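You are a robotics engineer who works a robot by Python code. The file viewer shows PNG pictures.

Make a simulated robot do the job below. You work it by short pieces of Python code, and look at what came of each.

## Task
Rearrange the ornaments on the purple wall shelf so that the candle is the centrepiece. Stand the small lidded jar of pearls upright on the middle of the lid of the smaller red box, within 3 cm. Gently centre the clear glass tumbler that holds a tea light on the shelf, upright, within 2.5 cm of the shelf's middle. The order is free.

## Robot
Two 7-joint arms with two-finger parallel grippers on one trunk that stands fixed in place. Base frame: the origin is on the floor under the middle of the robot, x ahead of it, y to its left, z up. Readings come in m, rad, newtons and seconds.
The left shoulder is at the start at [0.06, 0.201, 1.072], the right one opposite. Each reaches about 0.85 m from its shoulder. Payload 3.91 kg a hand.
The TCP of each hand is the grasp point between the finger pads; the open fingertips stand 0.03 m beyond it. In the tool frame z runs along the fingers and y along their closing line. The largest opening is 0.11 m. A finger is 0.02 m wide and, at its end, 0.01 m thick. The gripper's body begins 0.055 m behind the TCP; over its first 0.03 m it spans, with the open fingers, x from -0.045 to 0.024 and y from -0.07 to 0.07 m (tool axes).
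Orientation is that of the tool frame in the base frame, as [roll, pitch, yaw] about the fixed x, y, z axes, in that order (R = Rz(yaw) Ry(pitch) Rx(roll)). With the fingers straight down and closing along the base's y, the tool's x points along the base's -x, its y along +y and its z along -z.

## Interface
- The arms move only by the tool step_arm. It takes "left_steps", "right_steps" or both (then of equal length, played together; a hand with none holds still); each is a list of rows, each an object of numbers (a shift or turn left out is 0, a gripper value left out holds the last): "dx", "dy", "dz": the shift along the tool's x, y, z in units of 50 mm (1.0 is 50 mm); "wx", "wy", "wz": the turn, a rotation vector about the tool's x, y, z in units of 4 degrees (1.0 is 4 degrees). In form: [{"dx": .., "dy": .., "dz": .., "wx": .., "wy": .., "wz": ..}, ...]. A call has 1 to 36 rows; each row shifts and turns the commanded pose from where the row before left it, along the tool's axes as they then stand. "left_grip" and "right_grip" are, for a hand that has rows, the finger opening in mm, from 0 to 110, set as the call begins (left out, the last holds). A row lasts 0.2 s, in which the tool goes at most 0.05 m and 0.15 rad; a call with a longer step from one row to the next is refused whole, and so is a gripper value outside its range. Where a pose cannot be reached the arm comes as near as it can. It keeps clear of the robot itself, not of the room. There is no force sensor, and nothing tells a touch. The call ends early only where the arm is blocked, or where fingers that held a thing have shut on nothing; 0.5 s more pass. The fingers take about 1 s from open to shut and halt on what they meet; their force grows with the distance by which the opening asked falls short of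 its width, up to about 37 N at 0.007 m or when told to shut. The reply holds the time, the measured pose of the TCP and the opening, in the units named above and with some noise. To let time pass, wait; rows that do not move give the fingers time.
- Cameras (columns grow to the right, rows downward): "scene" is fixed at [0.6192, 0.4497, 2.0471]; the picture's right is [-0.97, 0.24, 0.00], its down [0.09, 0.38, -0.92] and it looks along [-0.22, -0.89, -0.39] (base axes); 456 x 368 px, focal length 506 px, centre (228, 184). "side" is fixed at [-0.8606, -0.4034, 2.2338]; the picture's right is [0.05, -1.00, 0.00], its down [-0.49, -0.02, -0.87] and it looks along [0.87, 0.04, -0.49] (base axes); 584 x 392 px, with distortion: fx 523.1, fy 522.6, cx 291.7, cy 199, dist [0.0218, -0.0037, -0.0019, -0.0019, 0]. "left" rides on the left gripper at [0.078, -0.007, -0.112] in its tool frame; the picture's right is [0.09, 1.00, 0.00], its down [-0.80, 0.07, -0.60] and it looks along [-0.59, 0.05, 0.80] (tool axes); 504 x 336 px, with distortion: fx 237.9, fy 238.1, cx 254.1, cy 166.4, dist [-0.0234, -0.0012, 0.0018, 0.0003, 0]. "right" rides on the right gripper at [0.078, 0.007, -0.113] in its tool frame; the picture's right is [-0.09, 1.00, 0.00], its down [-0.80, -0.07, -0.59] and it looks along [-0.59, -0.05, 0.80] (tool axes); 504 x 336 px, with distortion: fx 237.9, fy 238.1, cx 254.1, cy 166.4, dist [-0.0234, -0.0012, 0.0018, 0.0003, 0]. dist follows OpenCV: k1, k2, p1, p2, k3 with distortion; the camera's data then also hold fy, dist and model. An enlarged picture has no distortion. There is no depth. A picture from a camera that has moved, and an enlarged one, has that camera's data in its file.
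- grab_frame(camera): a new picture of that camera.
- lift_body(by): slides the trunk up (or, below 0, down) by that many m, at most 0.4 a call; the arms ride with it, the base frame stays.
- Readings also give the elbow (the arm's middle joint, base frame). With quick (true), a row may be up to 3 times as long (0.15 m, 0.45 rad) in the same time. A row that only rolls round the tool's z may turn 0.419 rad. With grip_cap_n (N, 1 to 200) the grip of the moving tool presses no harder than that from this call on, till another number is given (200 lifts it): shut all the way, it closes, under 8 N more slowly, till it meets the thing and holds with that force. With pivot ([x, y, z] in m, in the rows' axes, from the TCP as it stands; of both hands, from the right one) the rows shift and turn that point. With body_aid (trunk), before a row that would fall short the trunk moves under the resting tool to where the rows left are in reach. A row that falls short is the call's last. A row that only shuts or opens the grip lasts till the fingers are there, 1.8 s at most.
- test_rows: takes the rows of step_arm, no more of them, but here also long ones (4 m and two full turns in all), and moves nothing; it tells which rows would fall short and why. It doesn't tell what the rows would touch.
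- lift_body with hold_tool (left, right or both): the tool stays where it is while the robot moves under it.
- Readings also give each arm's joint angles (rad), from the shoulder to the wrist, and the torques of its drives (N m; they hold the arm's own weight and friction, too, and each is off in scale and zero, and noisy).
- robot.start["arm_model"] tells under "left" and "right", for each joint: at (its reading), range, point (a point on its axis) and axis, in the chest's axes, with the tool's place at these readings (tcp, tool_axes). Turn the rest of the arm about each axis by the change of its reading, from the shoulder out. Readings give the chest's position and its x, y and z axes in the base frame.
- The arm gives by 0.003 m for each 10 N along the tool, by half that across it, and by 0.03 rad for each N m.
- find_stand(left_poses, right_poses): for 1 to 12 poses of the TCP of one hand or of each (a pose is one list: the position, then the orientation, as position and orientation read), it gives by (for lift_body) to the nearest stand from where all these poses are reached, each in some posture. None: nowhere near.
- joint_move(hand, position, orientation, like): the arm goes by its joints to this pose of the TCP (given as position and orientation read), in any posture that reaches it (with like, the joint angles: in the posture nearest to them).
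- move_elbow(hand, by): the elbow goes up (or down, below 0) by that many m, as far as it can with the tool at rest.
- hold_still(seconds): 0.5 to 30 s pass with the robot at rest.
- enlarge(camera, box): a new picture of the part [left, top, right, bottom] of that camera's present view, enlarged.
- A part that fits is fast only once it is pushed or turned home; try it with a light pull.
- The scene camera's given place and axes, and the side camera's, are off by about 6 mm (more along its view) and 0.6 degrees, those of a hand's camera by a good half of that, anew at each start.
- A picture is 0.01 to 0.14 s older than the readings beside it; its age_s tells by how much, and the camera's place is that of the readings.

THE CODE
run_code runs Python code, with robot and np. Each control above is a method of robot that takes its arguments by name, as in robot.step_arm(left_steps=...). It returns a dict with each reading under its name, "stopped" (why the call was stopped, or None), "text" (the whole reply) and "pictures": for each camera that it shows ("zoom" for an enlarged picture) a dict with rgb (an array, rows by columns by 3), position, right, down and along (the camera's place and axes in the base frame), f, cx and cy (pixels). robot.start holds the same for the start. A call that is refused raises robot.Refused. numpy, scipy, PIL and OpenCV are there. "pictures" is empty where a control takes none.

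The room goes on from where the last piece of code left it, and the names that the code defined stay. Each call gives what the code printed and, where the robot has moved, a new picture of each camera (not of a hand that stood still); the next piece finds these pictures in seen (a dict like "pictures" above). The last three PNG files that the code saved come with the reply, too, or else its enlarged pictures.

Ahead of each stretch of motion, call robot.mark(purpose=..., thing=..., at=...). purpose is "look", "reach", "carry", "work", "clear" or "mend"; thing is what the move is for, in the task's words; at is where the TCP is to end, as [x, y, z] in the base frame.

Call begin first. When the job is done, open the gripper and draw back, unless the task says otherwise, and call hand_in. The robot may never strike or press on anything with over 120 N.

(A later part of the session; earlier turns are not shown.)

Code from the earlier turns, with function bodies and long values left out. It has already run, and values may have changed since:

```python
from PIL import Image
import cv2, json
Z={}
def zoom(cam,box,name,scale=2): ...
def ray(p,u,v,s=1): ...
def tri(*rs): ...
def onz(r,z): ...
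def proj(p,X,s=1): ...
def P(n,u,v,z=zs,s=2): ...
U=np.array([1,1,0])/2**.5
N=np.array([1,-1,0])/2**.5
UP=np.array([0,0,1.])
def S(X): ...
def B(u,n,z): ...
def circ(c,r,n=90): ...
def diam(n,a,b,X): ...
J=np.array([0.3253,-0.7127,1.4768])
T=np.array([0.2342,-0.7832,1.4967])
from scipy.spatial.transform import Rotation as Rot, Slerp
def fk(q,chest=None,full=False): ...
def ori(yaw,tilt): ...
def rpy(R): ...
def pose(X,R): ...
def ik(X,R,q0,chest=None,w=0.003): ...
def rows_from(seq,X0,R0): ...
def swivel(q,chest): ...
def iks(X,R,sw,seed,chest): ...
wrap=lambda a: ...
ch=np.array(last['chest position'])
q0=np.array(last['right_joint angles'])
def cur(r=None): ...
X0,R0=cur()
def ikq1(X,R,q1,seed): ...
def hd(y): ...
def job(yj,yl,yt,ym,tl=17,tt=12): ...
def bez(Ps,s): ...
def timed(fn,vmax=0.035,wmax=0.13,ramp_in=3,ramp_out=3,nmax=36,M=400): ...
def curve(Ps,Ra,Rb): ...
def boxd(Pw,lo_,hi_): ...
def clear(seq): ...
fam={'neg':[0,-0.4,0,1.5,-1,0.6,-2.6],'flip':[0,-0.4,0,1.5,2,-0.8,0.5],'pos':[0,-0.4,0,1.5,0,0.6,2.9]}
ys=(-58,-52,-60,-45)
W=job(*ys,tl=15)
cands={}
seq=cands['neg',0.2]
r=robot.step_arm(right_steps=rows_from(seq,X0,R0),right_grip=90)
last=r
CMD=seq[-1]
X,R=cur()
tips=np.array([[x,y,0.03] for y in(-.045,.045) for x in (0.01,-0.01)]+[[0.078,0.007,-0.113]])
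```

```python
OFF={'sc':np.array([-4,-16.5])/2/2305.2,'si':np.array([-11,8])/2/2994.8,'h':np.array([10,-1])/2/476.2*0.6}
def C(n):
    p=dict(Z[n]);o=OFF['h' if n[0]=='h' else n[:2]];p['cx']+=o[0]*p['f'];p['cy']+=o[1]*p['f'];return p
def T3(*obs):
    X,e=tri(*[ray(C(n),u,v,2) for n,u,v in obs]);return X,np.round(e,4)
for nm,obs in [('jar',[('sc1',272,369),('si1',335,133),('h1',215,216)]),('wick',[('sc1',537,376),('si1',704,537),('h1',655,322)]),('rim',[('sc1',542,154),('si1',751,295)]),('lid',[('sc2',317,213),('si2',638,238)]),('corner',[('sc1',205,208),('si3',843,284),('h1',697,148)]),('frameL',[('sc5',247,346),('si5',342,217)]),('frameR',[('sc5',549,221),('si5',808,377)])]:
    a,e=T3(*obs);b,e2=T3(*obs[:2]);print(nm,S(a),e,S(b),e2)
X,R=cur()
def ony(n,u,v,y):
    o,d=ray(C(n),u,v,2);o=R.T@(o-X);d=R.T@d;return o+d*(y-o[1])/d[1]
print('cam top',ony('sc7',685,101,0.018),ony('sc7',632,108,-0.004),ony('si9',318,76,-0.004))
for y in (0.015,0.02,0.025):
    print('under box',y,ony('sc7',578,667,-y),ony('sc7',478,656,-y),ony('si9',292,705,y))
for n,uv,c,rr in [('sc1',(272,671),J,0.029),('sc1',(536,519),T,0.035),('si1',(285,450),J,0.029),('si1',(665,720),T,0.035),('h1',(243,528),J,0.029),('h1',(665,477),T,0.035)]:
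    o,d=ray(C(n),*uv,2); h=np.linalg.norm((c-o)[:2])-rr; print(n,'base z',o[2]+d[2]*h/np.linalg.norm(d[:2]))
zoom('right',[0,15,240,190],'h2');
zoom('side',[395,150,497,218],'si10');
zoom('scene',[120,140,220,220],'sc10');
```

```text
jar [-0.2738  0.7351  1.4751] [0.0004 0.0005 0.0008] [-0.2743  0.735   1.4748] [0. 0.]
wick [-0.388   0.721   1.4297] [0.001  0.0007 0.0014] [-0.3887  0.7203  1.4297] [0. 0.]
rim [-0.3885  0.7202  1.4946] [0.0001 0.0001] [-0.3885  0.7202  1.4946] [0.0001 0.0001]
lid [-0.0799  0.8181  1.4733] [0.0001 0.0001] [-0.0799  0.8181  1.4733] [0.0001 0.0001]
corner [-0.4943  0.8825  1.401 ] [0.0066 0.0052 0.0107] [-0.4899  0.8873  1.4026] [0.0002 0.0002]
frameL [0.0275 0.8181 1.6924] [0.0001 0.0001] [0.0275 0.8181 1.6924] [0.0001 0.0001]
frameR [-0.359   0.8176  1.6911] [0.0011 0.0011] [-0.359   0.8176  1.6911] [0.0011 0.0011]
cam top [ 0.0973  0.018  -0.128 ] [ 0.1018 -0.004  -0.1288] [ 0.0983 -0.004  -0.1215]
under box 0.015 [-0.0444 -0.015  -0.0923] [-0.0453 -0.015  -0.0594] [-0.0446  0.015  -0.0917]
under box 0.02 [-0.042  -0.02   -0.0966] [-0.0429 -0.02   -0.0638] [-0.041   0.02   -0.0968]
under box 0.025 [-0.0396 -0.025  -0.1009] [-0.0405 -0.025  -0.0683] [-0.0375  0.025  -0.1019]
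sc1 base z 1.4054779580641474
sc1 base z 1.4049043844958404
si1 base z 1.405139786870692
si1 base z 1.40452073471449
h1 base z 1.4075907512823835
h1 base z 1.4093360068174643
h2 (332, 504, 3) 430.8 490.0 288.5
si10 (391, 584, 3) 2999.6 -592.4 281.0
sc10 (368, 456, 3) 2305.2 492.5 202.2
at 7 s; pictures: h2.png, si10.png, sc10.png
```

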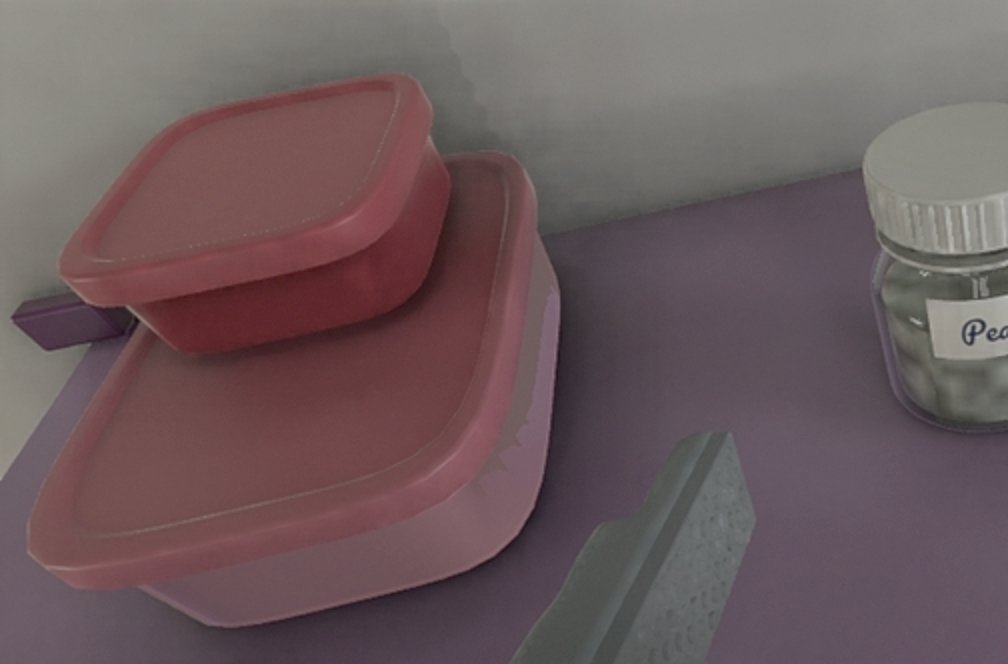

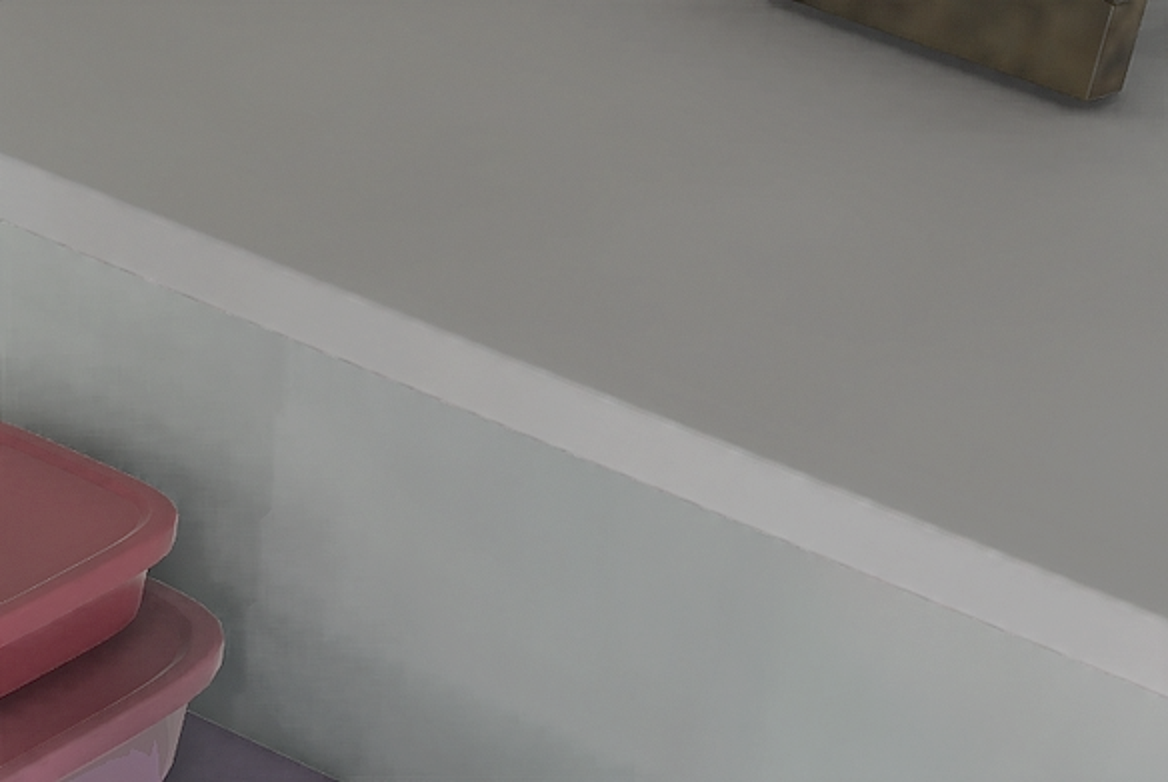

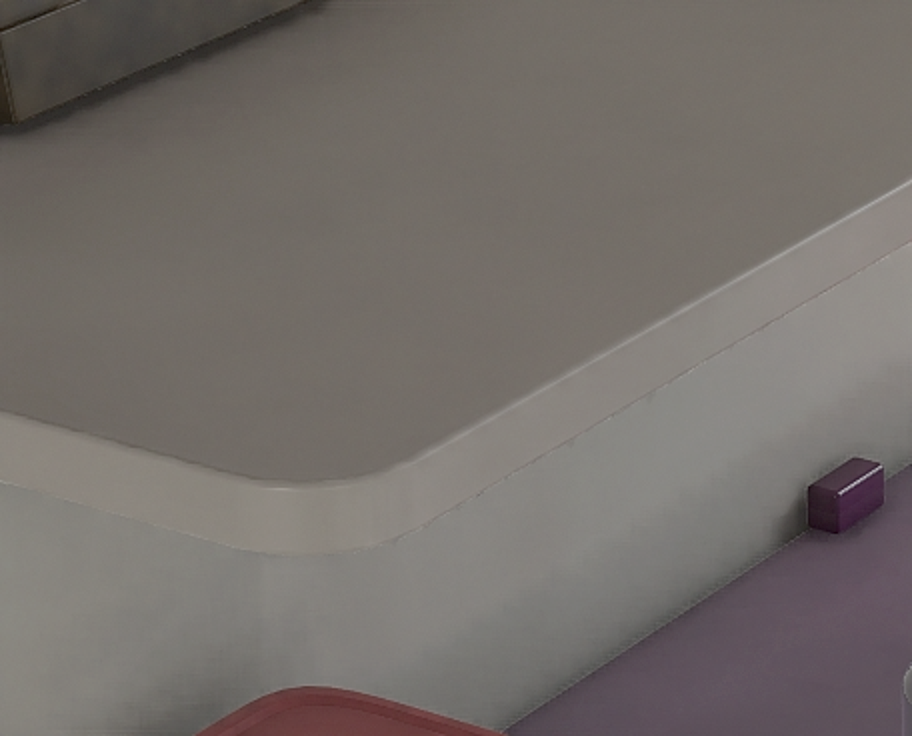

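```python
def ortho(n,z,u0,u1,n0,n1,res=0.0004):
    us=np.arange(u0,u1,-res);ns=np.arange(n0,n1,-res);uu,nn=np.meshgrid(us,ns)
    Pw=uu[...,None]*U+nn[...,None]*N+z*UP
    uv=proj(C(n),Pw.reshape(-1,3)).reshape(*uu.shape,2).astype(np.float32)-0.5
    a=cv2.remap(Z[n]['rgb'],uv[...,0],uv[...,1],cv2.INTER_CUBIC)
    a=(255*(a/255.)**0.6).astype(np.uint8).copy()
    for k in range(0,a.shape[1],50): a[::4,k]=(255,255,0)
    for k in range(0,a.shape[0],50): a[k,::4]=(255,255,0)
    return a
im=np.hstack([ortho(n,1.474,0.0,-0.16,0.90,0.74) for n in('sc2','si2','h2')])
Image.fromarray(im).save('o.png')
```

```text
at 7 s; pictures: o.png
```

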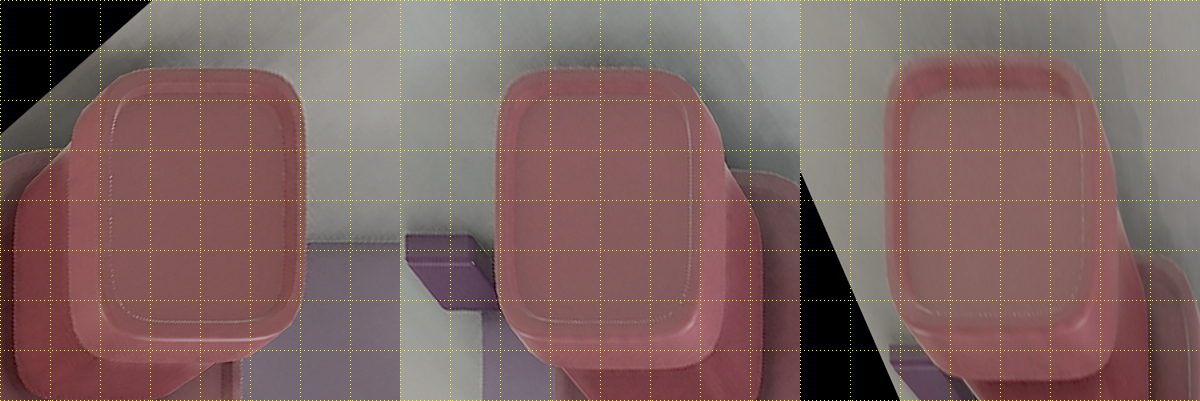

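```python
def go(seq,grip=None,test=True,**kw):
    global CMD,last
    rows=rows_from(seq,*CMD)
    if test:
        t=robot.test_rows(right_steps=rows)['text']
        if not t.startswith('every'): print('NOT MOVED',t);return None
    if grip is not None: kw['right_grip']=grip
    r=robot.step_arm(right_steps=rows,**kw);last=r;CMD=seq[-1];X,R=cur()
    print(len(rows),'rows; stopped',r['stopped'],'at',S(X),'cmd',S(CMD[0]),'rot err',Rot.from_matrix(R.T@CMD[1]).as_rotvec(),'grip',r['right_grip_width'],'\n q',r['right_joint angles'],'tau',r['right_joint torques'],'elbow',S(r['right_elbow']),'chest',r['chest position'])
    return r
Jg=B(-0.274,0.736,1.4365);RJ=ori(-58,18)
seq=timed(curve([CMD[0],Jg-0.05*hd(-58)+[0,0,0.008],Jg],CMD[1],RJ),vmax=0.022,ramp_in=2,ramp_out=4)
print(clear(seq))
robot.mark(purpose='reach',thing='small lidded jar of pearls',at=[float(v) for v in Jg])
go(seq)
zoom('scene',[200,160,310,249],'sc11');
zoom('side',[370,205,490,285],'si11');
```

```text
[np.float64(0.005), np.float64(0.096)]
10 rows; stopped None at [-0.2741  0.7367  1.4379] cmd [-0.274   0.736   1.4365] rot err [-0.0038 -0.0034 -0.006 ] grip 0.09 
 q [-0.754, -0.379, -1.045, 1.271, -1.354, 0.754, -2.48] tau [-0.62, 6.63, 2.72, -4.89, -0.51, -1.19, 0.02] elbow [-0.2961  0.2516  1.4065] chest [0.0019, -0.0011, 1.1413]
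sc11 (368, 456, 3) 2090.3 116.4 99.2
si11 (391, 584, 3) 2548.7 -381.6 -29.0
at 10 s; pictures: scene, right, side, sc11.png, si11.png
```

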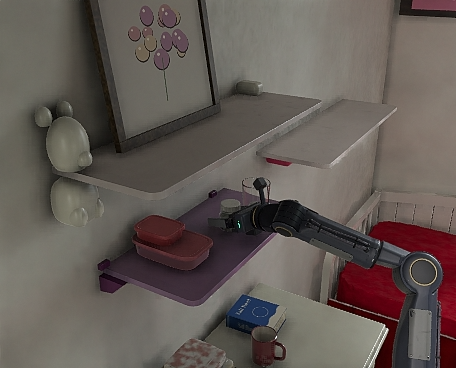

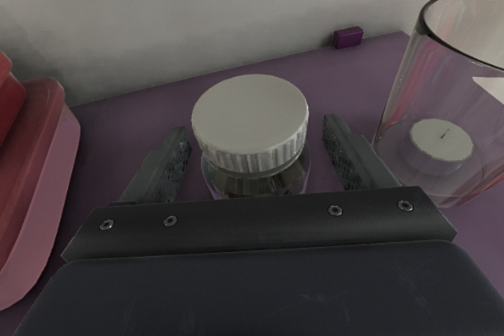

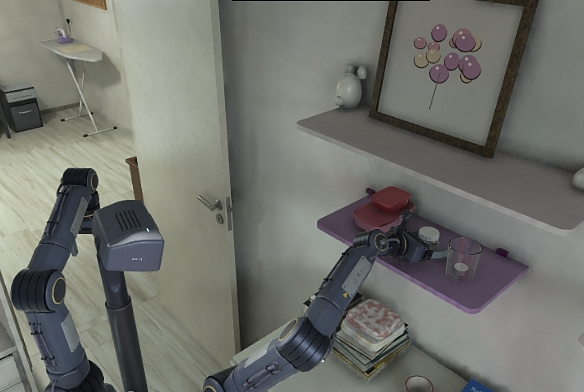

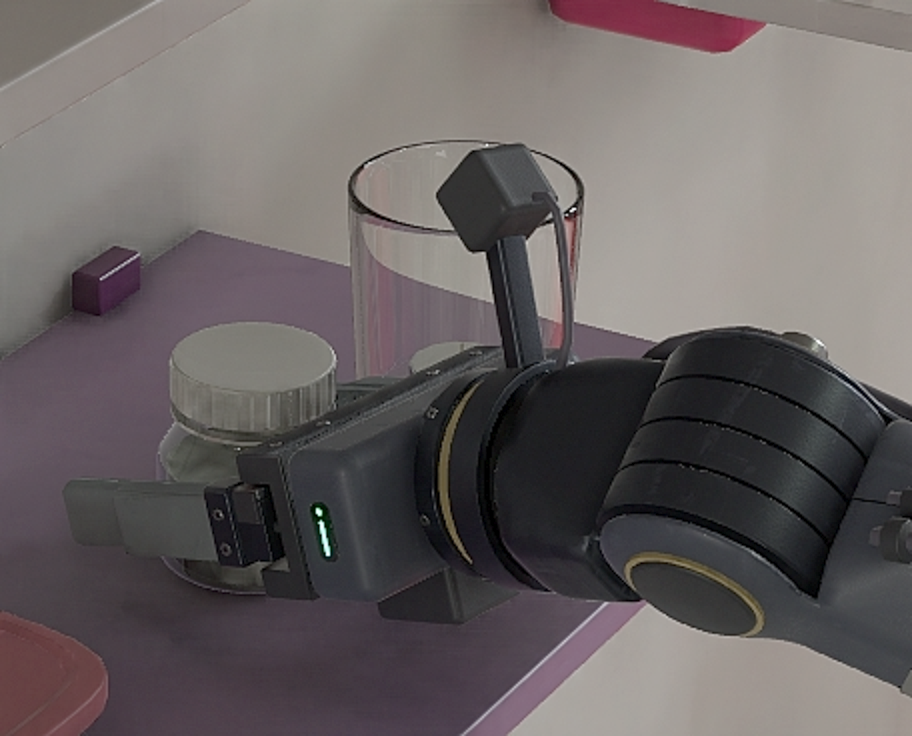

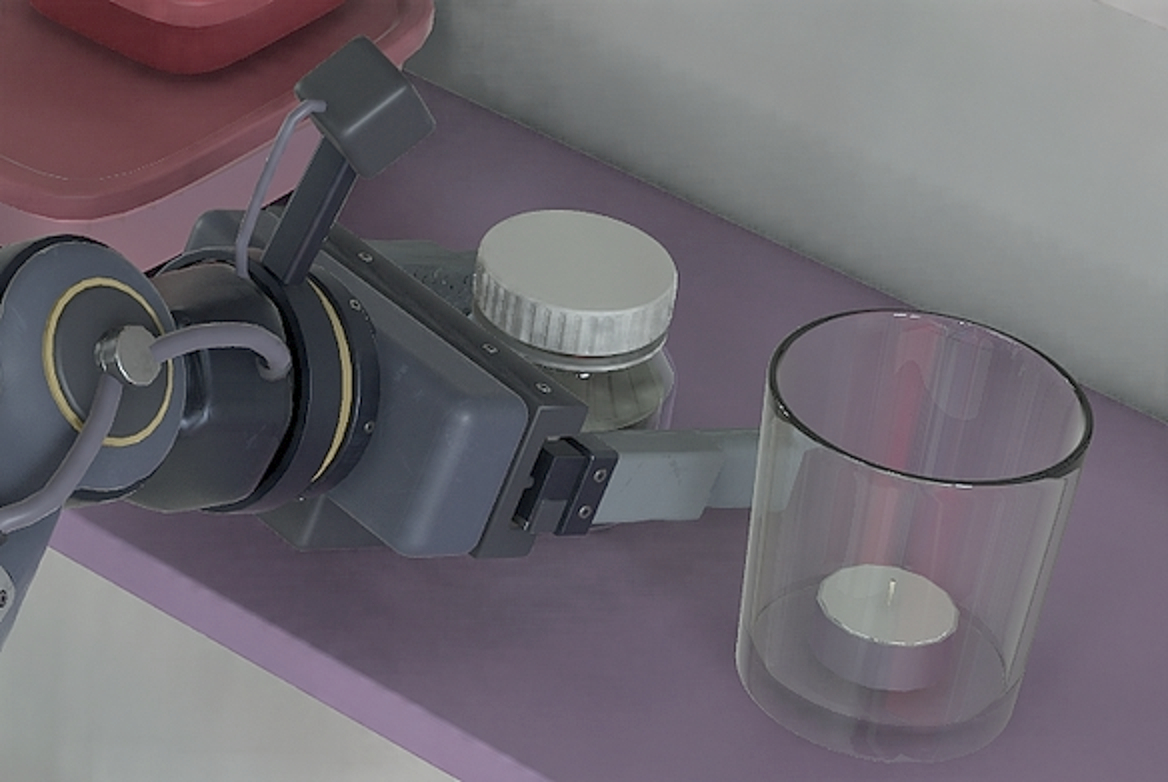

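```python
H2=seen['right']
go([CMD],grip=0,grip_cap_n=20)
XJ,RJm=cur()
zoom('right',[170,55,350,205],'h3');
```

```text
1 rows; stopped None at [-0.274   0.7365  1.438 ] cmd [-0.274   0.736   1.4365] rot err [-0.0016  0.0006 -0.0046] grip 0.06 
 q [-0.756, -0.377, -1.045, 1.265, -1.346, 0.763, -2.487] tau [-1.11, 6.48, 2.32, -4.79, -0.45, -1.13, 0.05] elbow [-0.2961  0.2516  1.4065] chest [0.0018, -0.0011, 1.1413]
h3 (332, 504, 3) 521.5 238.8 247.0
at 12 s; pictures: scene, right, side, h3.png
```

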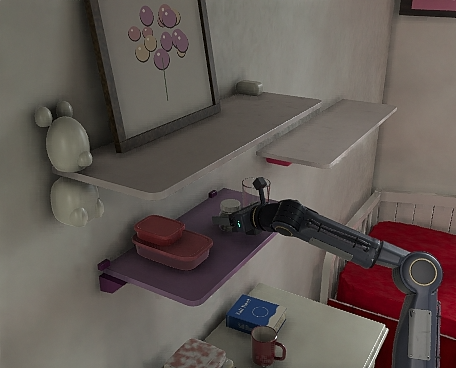

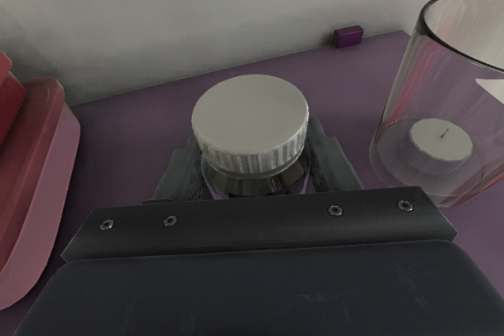

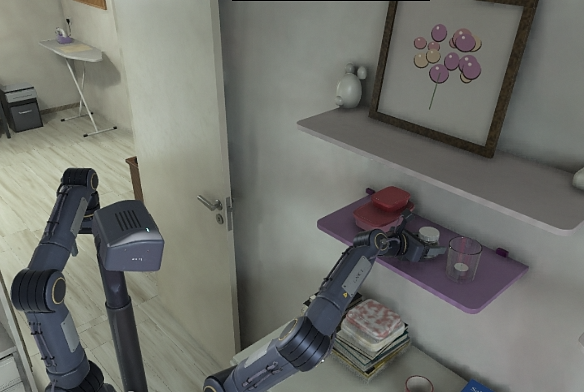

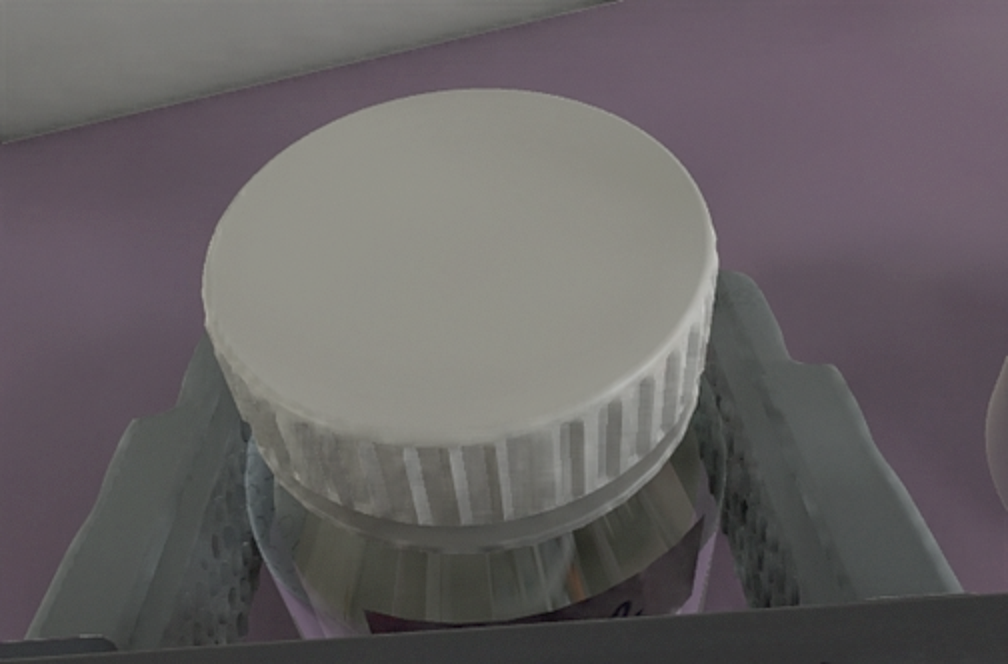

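```python
def hp(w):
    return np.array([[x,s*(w/2+t),z] for x in(-.011,.011) for s in(-1,1) for z,t in ((0.03,.01),(0.008,.015),(-0.015,.015),(-0.04,.018),(-0.06,.018))]+[[x,y,z] for x in(-.024,.024) for y in np.linspace(-.065,.065,7) for z in (-0.055,-0.075,-0.1)]+[[-.045,y,z] for y in(-.018,.018) for z in(-.058,-.075,-.093)]+[[0.1,y,-0.128] for y in(-.006,.02)])
BOX={'shelf':((-0.494,0.622,1.39),(0.044,0.886,1.404)),'upper':((-0.63,0.63,1.676),(0.15,0.886,1.69)),'big':((-0.142,0.69,1.404),(-0.025,0.88,1.446)),'small':((-0.124,0.762,1.44),(-0.037,0.874,1.475)),'wall':((-2,0.886,0),(2,1,3))}
def clear2(seq,Pt): return {k:round(float(min(boxd(X+Pt@R.T,*b) for X,R in seq)),3) for k,b in BOX.items()}
jarP=(circ([0,0,-0.0335],0.031,24))@RJ
Lh=B(-0.0806,0.819,1.517);RL=ori(-52,18)
seq=timed(curve([Jg,Jg+[0,0,.085],B(-0.262,0.74,1.526),B(-0.19,0.775,1.528),Lh],RJ,RL),vmax=0.022,ramp_in=3,ramp_out=3)
c1,c2=clear2(seq,hp(0.06)),clear2(seq,jarP);print(c1,c2,max(x[0][2] for x in seq))
if min(c1['upper'],c1['big'],c1['small'],c2['big'],c2['small'])>0.007:
    robot.mark(purpose='carry',thing='small lidded jar of pearls',at=[float(v) for v in B(-0.0806,0.819,1.504)])
    go(seq)
    zoom('right',[170,55,350,205],'h4');
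    zoom('scene',[120,185,220,266],'sc12');
    zoom('side',[335,155,437,223],'si12');
```

```text
{'shelf': 0.013, 'upper': 0.018, 'big': 0.046, 'small': 0.02, 'wall': 0.03} {'shelf': 0.004, 'upper': 0.186, 'big': 0.037, 'small': 0.008, 'wall': 0.036} 1.5235977864915455
16 rows; stopped None at [-0.0916  0.8142  1.519 ] cmd [-0.0806  0.819   1.517 ] rot err [ 0.0035 -0.0054 -0.002 ] grip 0.0599 
 q [-2.255, -0.536, -1.541, 0.625, -1.958, 1.22, -2.648] tau [-4.09, 14.81, 1.71, -1.12, -0.57, -1.48, 0.01] elbow [-0.1838  0.4236  1.3683] chest [0.0009, -0.0001, 1.1407]
h4 (332, 504, 3) 521.5 238.8 247.0
sc12 (368, 456, 3) 2296.8 491.5 -4.5
si12 (391, 584, 3) 2994.8 -248.2 252.5
at 16 s; pictures: scene, right, side, h4.png, sc12.png, si12.png
```

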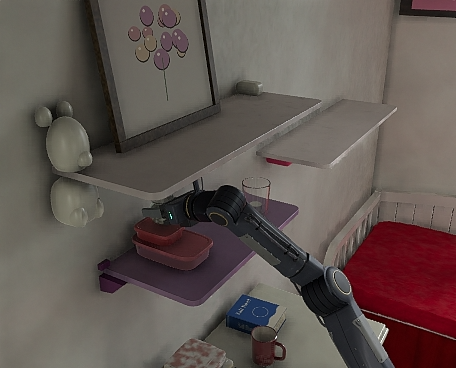

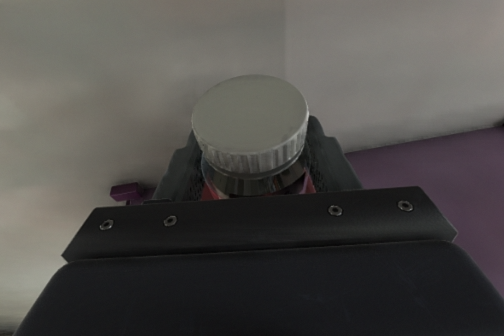

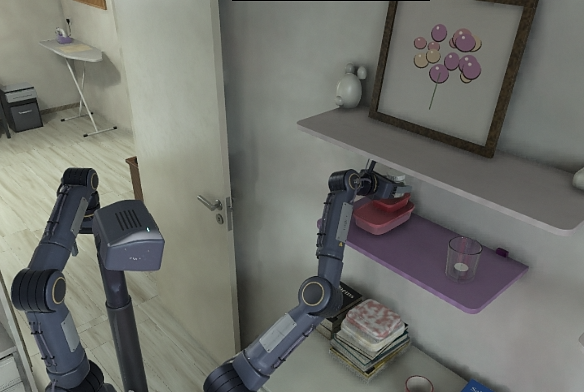

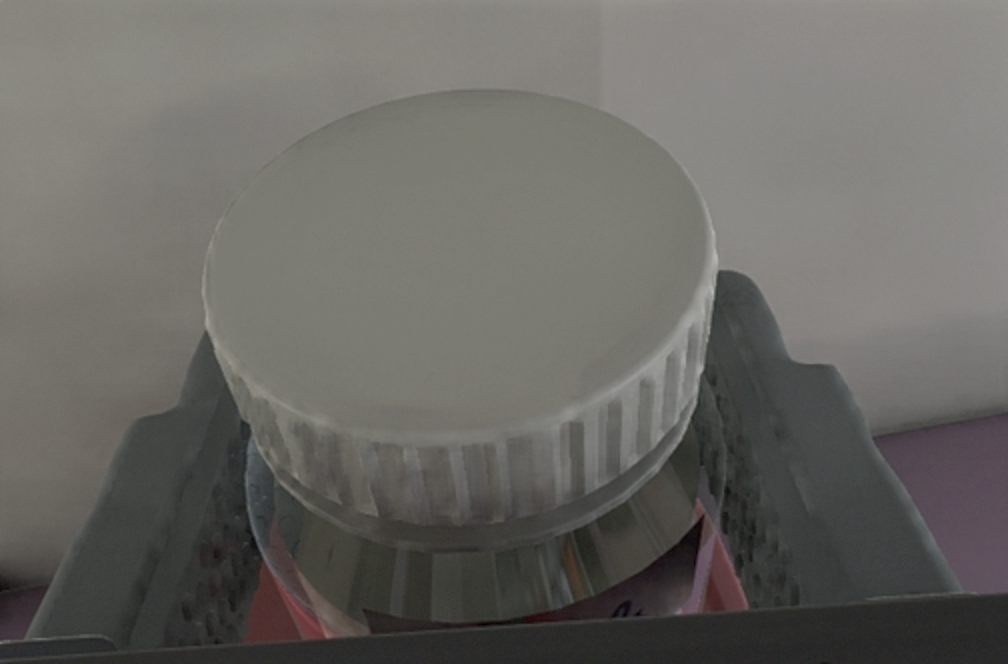

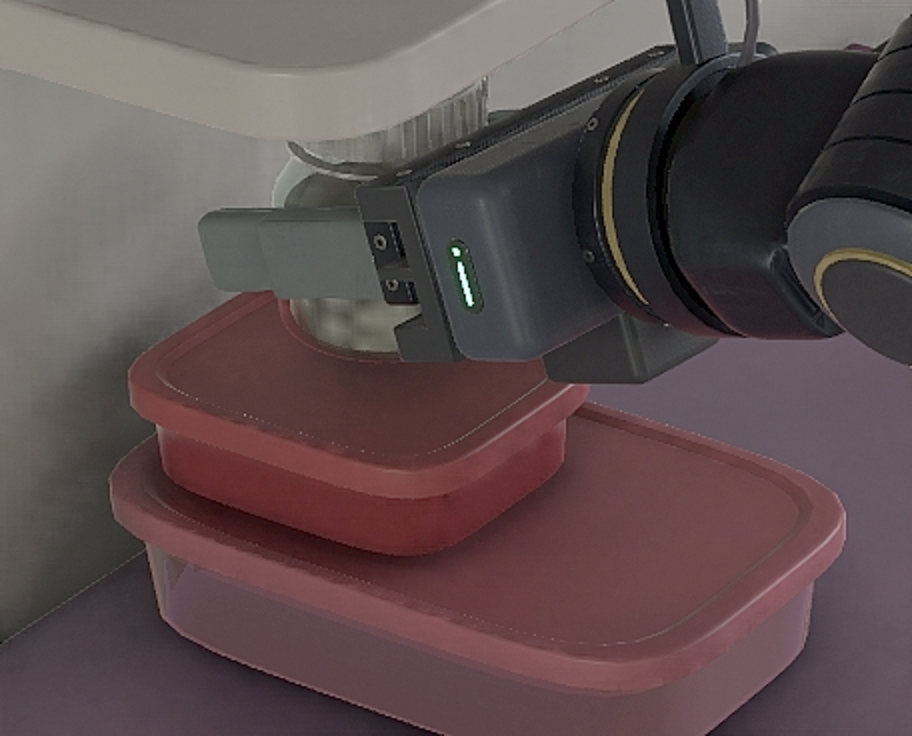

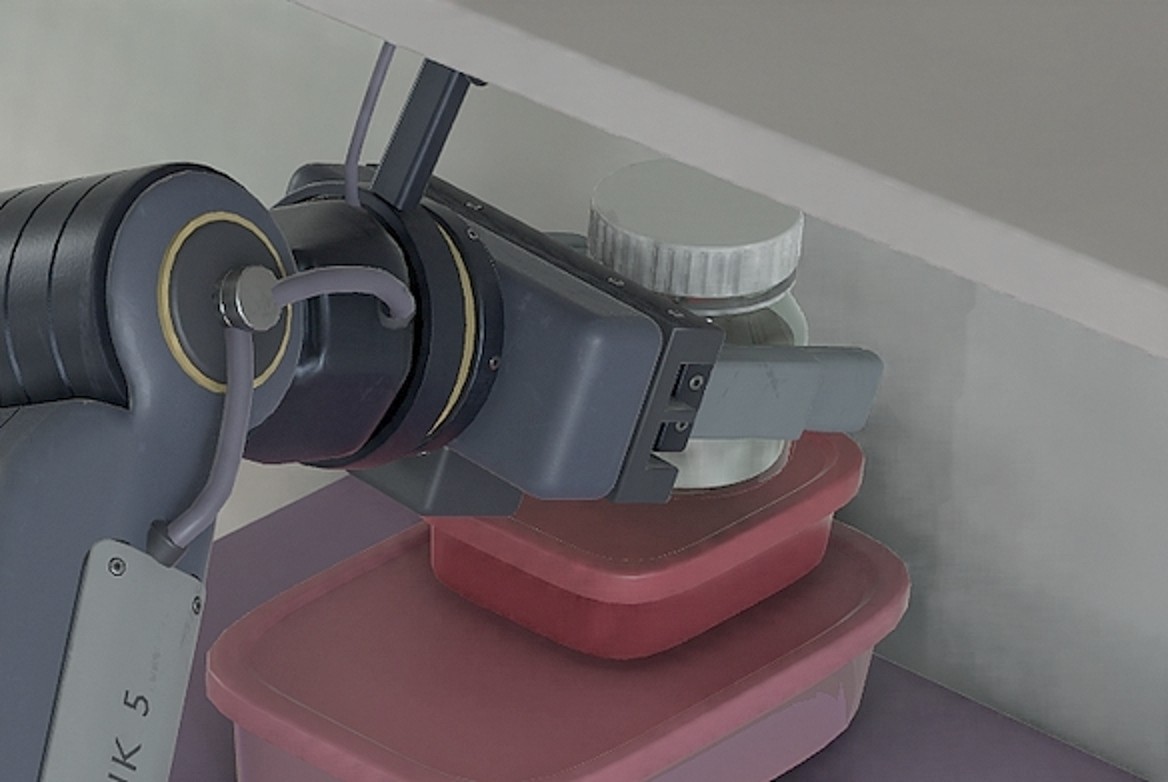

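```python
print(last['text'])
g=robot.grab_frame(camera='right');print(g['text'],g['pictures']['right']['position'],seen['right']['position'],last['pictures'].get('right',{}).get('position'))
X,R=cur();q=np.array(last['right_joint angles']);ch=np.array(last['chest position']);print(S(fk(q,ch)[0]),np.degrees(swivel(q,ch)))
Lp=B(-0.0806,0.819,1.504)
for yaw in (-58,-52,-48,-45,-40):
    for q1 in (-2.25,-2.15,-2.05):
        qq,e=ikq1(Lp,ori(yaw,18),q1,q);print(yaw,qq.round(2),round(e,4))
    print(robot.test_rows(right_steps=rows_from([(Lp+[0,0,.008],ori(yaw,18)),(Lp,ori(yaw,18))],X,R))['text'])
for d in (0.0,0.005,0.01,0.015,0.02,0.03):
    print(d,robot.test_rows(right_steps=rows_from([(X+d*U,R)],X,R))['text'])
```

```text
t: 15.8
left_position: [0.3181, 0.2005, 1.4001]
left_orientation: [3.141, -0.002, 3.141]
left_grip_width: 0.1102
left_joint angles: [1.326, -0.354, 1.349, 1.236, -0.005, 1.991, 0.007]
left_joint torques: [-1.61, -0.7, -0.33, -8.46, 0.0, 0.04, 0.04]
left_elbow: [0.0302, 0.2045, 1.4788]
right_position: [0.511, -0.6405, 1.519]
right_orientation: [-3.139, -1.262, -0.914]
right_grip_width: 0.0599
right_joint angles: [-2.255, -0.536, -1.541, 0.625, -1.958, 1.22, -2.648]
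right_joint torques: [-4.09, 14.81, 1.71, -1.12, -0.57, -1.48, 0.01]
right_elbow: [0.1695, -0.4295, 1.3683]
right hand out of reach, approached as far as the arm can: row 15 (row 15: joint 1 at its end (1 is at the shoulder); short by 0.006 m and 0.0 rad)
right joints allow a turn about the tool's z of: [5.585, -0.349]
trunk travel left (down, up): [-0.586, 0.004]
chest position: [0.0009, -0.0001, 1.1407]
chest axes: [[1.0, 0.0, -0.0013], [0.0, 1.0, 0.0011], [0.0013, -0.0011, 1.0]]
taken [ 0.455  -0.5789  1.6291] [ 0.455  -0.5789  1.6291] None
[-0.0921  0.8113  1.5194] 92.37825705616652
-58 [-2.25 -0.56 -1.57  0.72 -2.06  1.26 -2.49] 0.0093
-58 [-2.15 -0.53 -1.57  0.8  -1.99  1.23 -2.44] 0.0194
-58 [-2.05 -0.49 -1.57  0.88 -1.92  1.18 -2.39] 0.0299
right hand would fall short: row 1 (row 1: joint 1 at its end (1 is at the shoulder); short by 0.013 m and 0.087 rad; another posture of the arm reaches the last pose; with body_aid the robot looks for a place from which the rows are in reach)
-52 [-2.25 -0.55 -1.57  0.66 -1.95  1.2  -2.6 ] 0.0002
-52 [-2.15 -0.52 -1.57  0.75 -1.89  1.17 -2.55] 0.0098
-52 [-2.05 -0.49 -1.57  0.84 -1.82  1.12 -2.5 ] 0.0197
right hand would fall short: row 1 (row 1: joint 1 at its end (1 is at the shoulder); short by 0.008 m and 0.0 rad; another posture of the arm reaches the last pose; with body_aid the robot looks for a place from which the rows are in reach)
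-48 [-2.25 -0.68 -1.16  0.68 -2.26  1.3  -2.74] 0.0
-48 [-2.15 -0.52 -1.57  0.72 -1.81  1.14 -2.63] 0.0043
-48 [-2.05 -0.49 -1.57  0.8  -1.74  1.09 -2.59] 0.0139
every row is in reach
-45 [-2.25 -0.72 -1.03  0.68 -2.32  1.31 -2.81] 0.0
-45 [-2.15 -0.52 -1.57  0.69 -1.75  1.11 -2.7 ] 0.0007
-45 [-2.05 -0.49 -1.57  0.78 -1.68  1.07 -2.66] 0.0101
every row is in reach
-40 [-2.25 -0.76 -0.89  0.68 -2.35  1.32 -2.93] 0.0
-40 [-2.15 -0.65 -1.2   0.68 -2.    1.21 -2.84] 0.0
-40 [-2.05 -0.5  -1.57  0.73 -1.57  1.04 -2.78] 0.0049
every row is in reach
0.0 every row is in reach
0.005 every row is in reach
0.01 right hand would fall short: row 1 (row 1: joint 1 at its end (1 is at the shoulder); short by 0.007 m and 0.0 rad; another posture of the arm reaches the last pose; with body_aid the robot looks for a place from which the rows are in reach)
0.015 right hand would fall short: row 1 (row 1: joint 1 at its end (1 is at the shoulder); short by 0.012 m and 0.0 rad; another posture of the arm reaches the last pose; with body_aid the robot looks for a place from which the rows are in reach)
0.02 right hand would fall short: row 1 (row 1: joint 1 at its end (1 is at the shoulder); short by 0.017 m and 0.0 rad; another posture of the arm reaches the last pose; with body_aid the robot looks for a place from which the rows are in reach)
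0.03 right hand would fall short: row 1 (row 1: joint 1 at its end (1 is at the shoulder); short by 0.027 m and 0.0 rad; another posture of the arm reaches the last pose; with body_aid the robot looks for a place from which the rows are in reach)
at 16 s; pictures: scene, side
```

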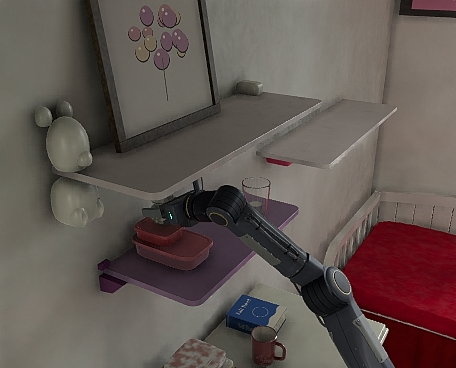

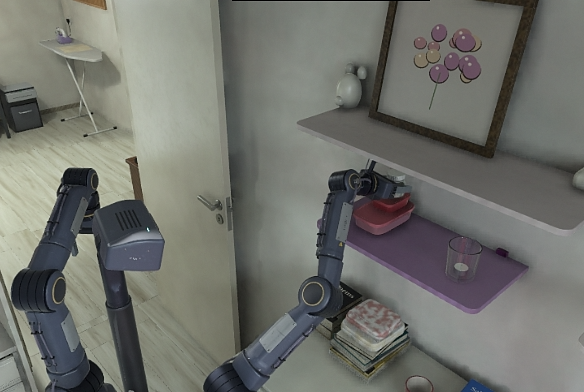

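```python
CMD=(X-[0,0,0.001],seq[14][1]);RL=ori(-43,18)
tgt=B(-0.0806,0.819,1.5105)
s2=timed(curve([CMD[0],tgt+[0,0,.006],tgt],CMD[1],RL),vmax=0.008,wmax=0.06,ramp_in=1,ramp_out=1)
robot.mark(purpose='carry',thing='small lidded jar of pearls',at=[float(v) for v in Lp])
r=go(s2);print([l for l in r['text'].split('\n') if 'reach' in l])
zoom('scene',[120,185,220,266],'sc12');
zoom('side',[335,155,437,223],'si12');
```

```text
4 rows; stopped None at [-0.0798  0.8182  1.5115] cmd [-0.0806  0.819   1.5105] rot err [ 0.0011 -0.0044 -0.0053] grip 0.0599 
 q [-2.152, -0.559, -1.426, 0.67, -1.836, 1.152, -2.761] tau [-4.52, 14.41, 1.8, -1.38, -0.63, -1.71, -0.02] elbow [-0.1984  0.4206  1.3606] chest [0.0008, -0.0002, 1.1407]
[]
sc12 (368, 456, 3) 2296.8 491.5 -4.5
si12 (391, 584, 3) 2994.8 -248.2 252.5
at 17 s; pictures: scene, right, side, sc12.png, si12.png
```

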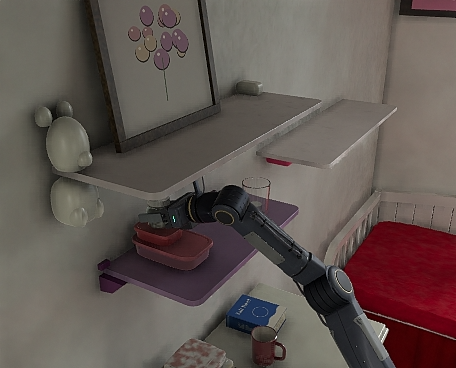

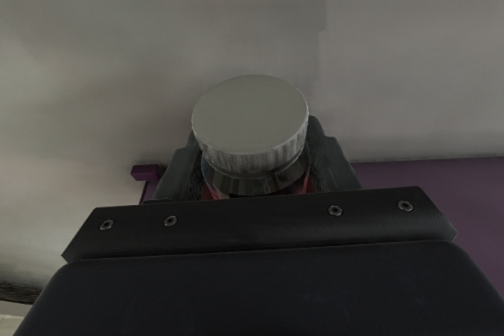

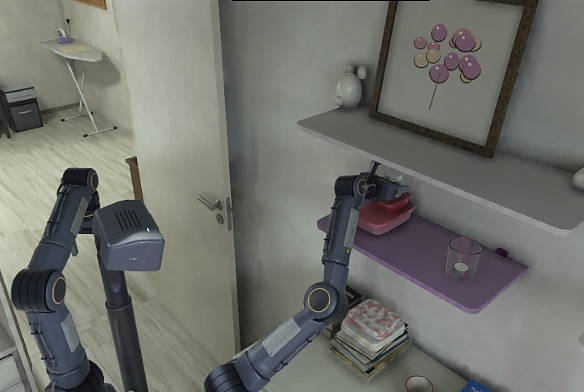

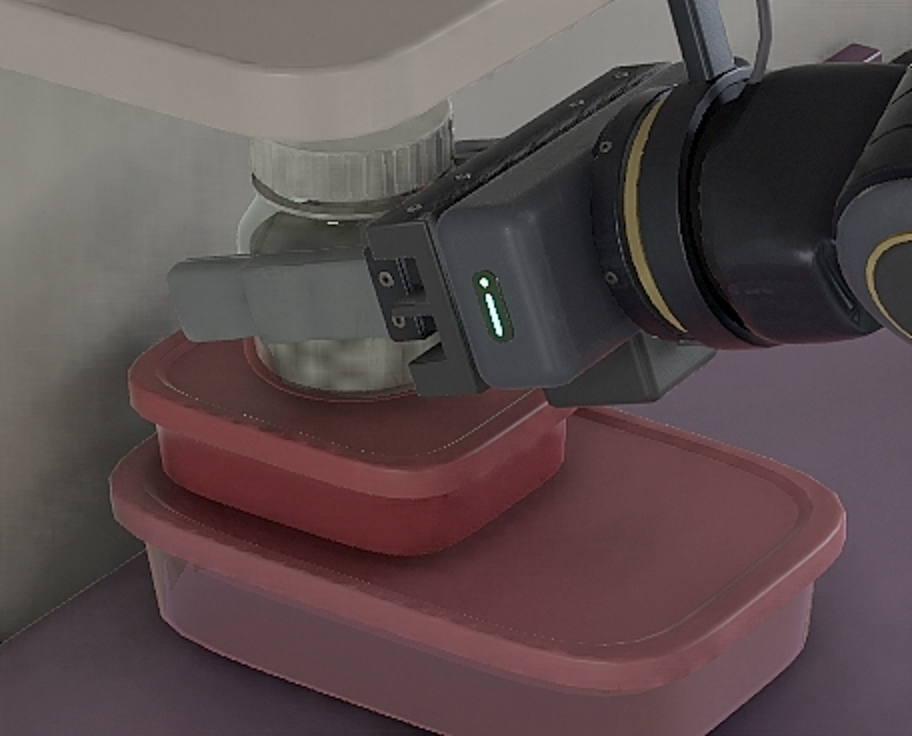

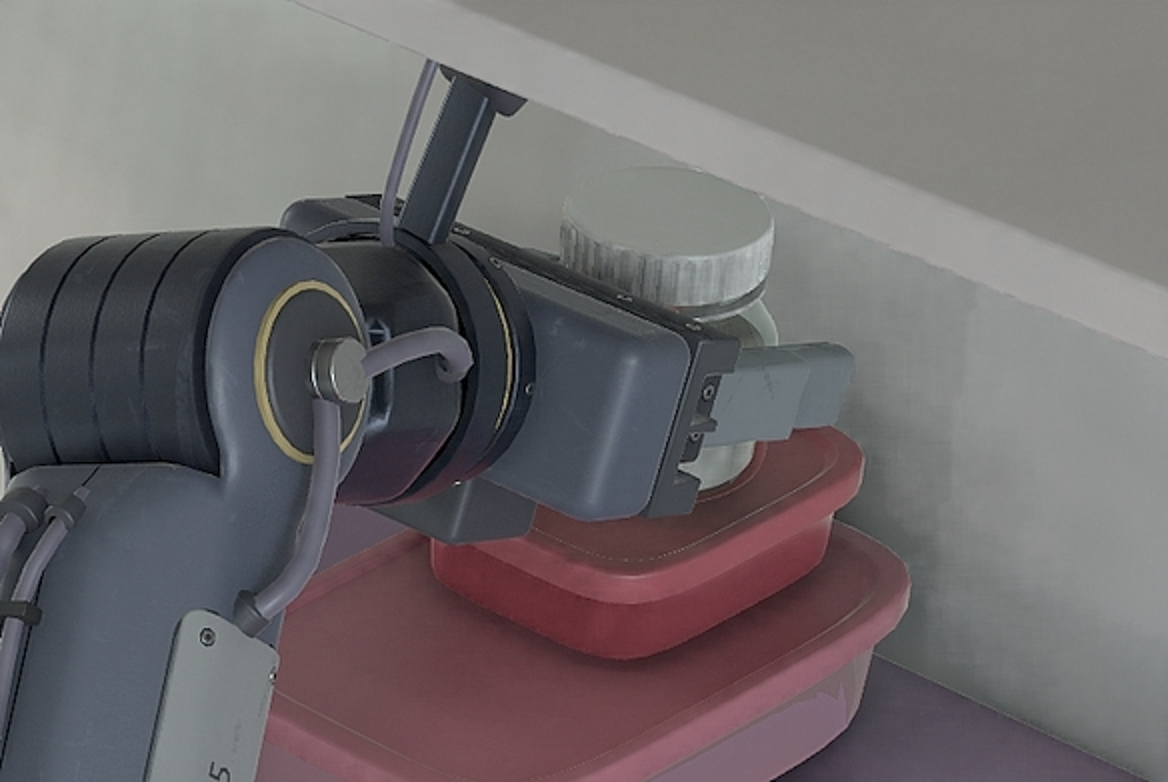

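```python
X,R=cur()
def onplane_u(r,Xc):
    o,d=r;t=((Xc-o)[:2]@d[:2])/(d[:2]@d[:2]);return o+t*d
print('top',S(onplane_u(ray(C('si12'),668,211,2),X)))
o,d=ray(C('sc12'),352,403,2);h=np.linalg.norm((X-o)[:2])-0.028;zb=o[2]+d[2]*h/np.linalg.norm(d[:2]);print('base z',zb)
if abs(zb-1.4775)<0.003:
    go([(tgt-[0,0,a],RL) for a in (0.002,0.004,0.0055,0.007)])
    zoom('right',[170,55,350,205],'h5');
    zoom('scene',[120,185,220,266],'sc13');
    zoom('side',[335,155,437,223],'si13');
    def shift(a,b,box):
        A=cv2.cvtColor(Z[a]['rgb'],cv2.COLOR_RGB2GRAY).astype(np.float32)[box[1]:box[3],box[0]:box[2]];Bb=cv2.cvtColor(Z[b]['rgb'],cv2.COLOR_RGB2GRAY).astype(np.float32)[box[1]:box[3],box[0]:box[2]]
        return cv2.phaseCorrelate(A,Bb,cv2.createHanningWindow(A.shape[::-1],cv2.CV_32F))
    print(shift('h4','h5',(120,170,350,295)),shift('sc12','sc13',(180,100,280,195)),shift('sc12','sc13',(60,205,290,290)))
```

```text
top [-0.0803  0.8185  1.5481]
base z 1.478643008869189
4 rows; stopped None at [-0.0798  0.8181  1.5093] cmd [-0.0806  0.819   1.5035] rot err [ 0.0003 -0.0104 -0.0037] grip 0.0599 
 q [-2.129, -0.56, -1.421, 0.696, -1.834, 1.143, -2.744] tau [-2.69, 9.39, 0.51, -1.08, 0.33, 1.32, 0.01] elbow [-0.2019  0.4248  1.3579] chest [0.0006, 0.0004, 1.1409]
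h5 (332, 504, 3) 521.5 238.8 247.0
sc13 (368, 456, 3) 2296.8 491.5 -4.5
si13 (391, 584, 3) 2994.8 -248.2 252.5
((-0.1102691324585976, -0.5090668551704312), 0.6057757765452068) ((0.3564567476802907, 5.605849375405512), 1.1344563647111257) ((0.6283697713944321, 0.6726642516399721), 0.6463502739093921)
at 18 s; pictures: scene, side, h5.png, sc13.png, si13.png
```

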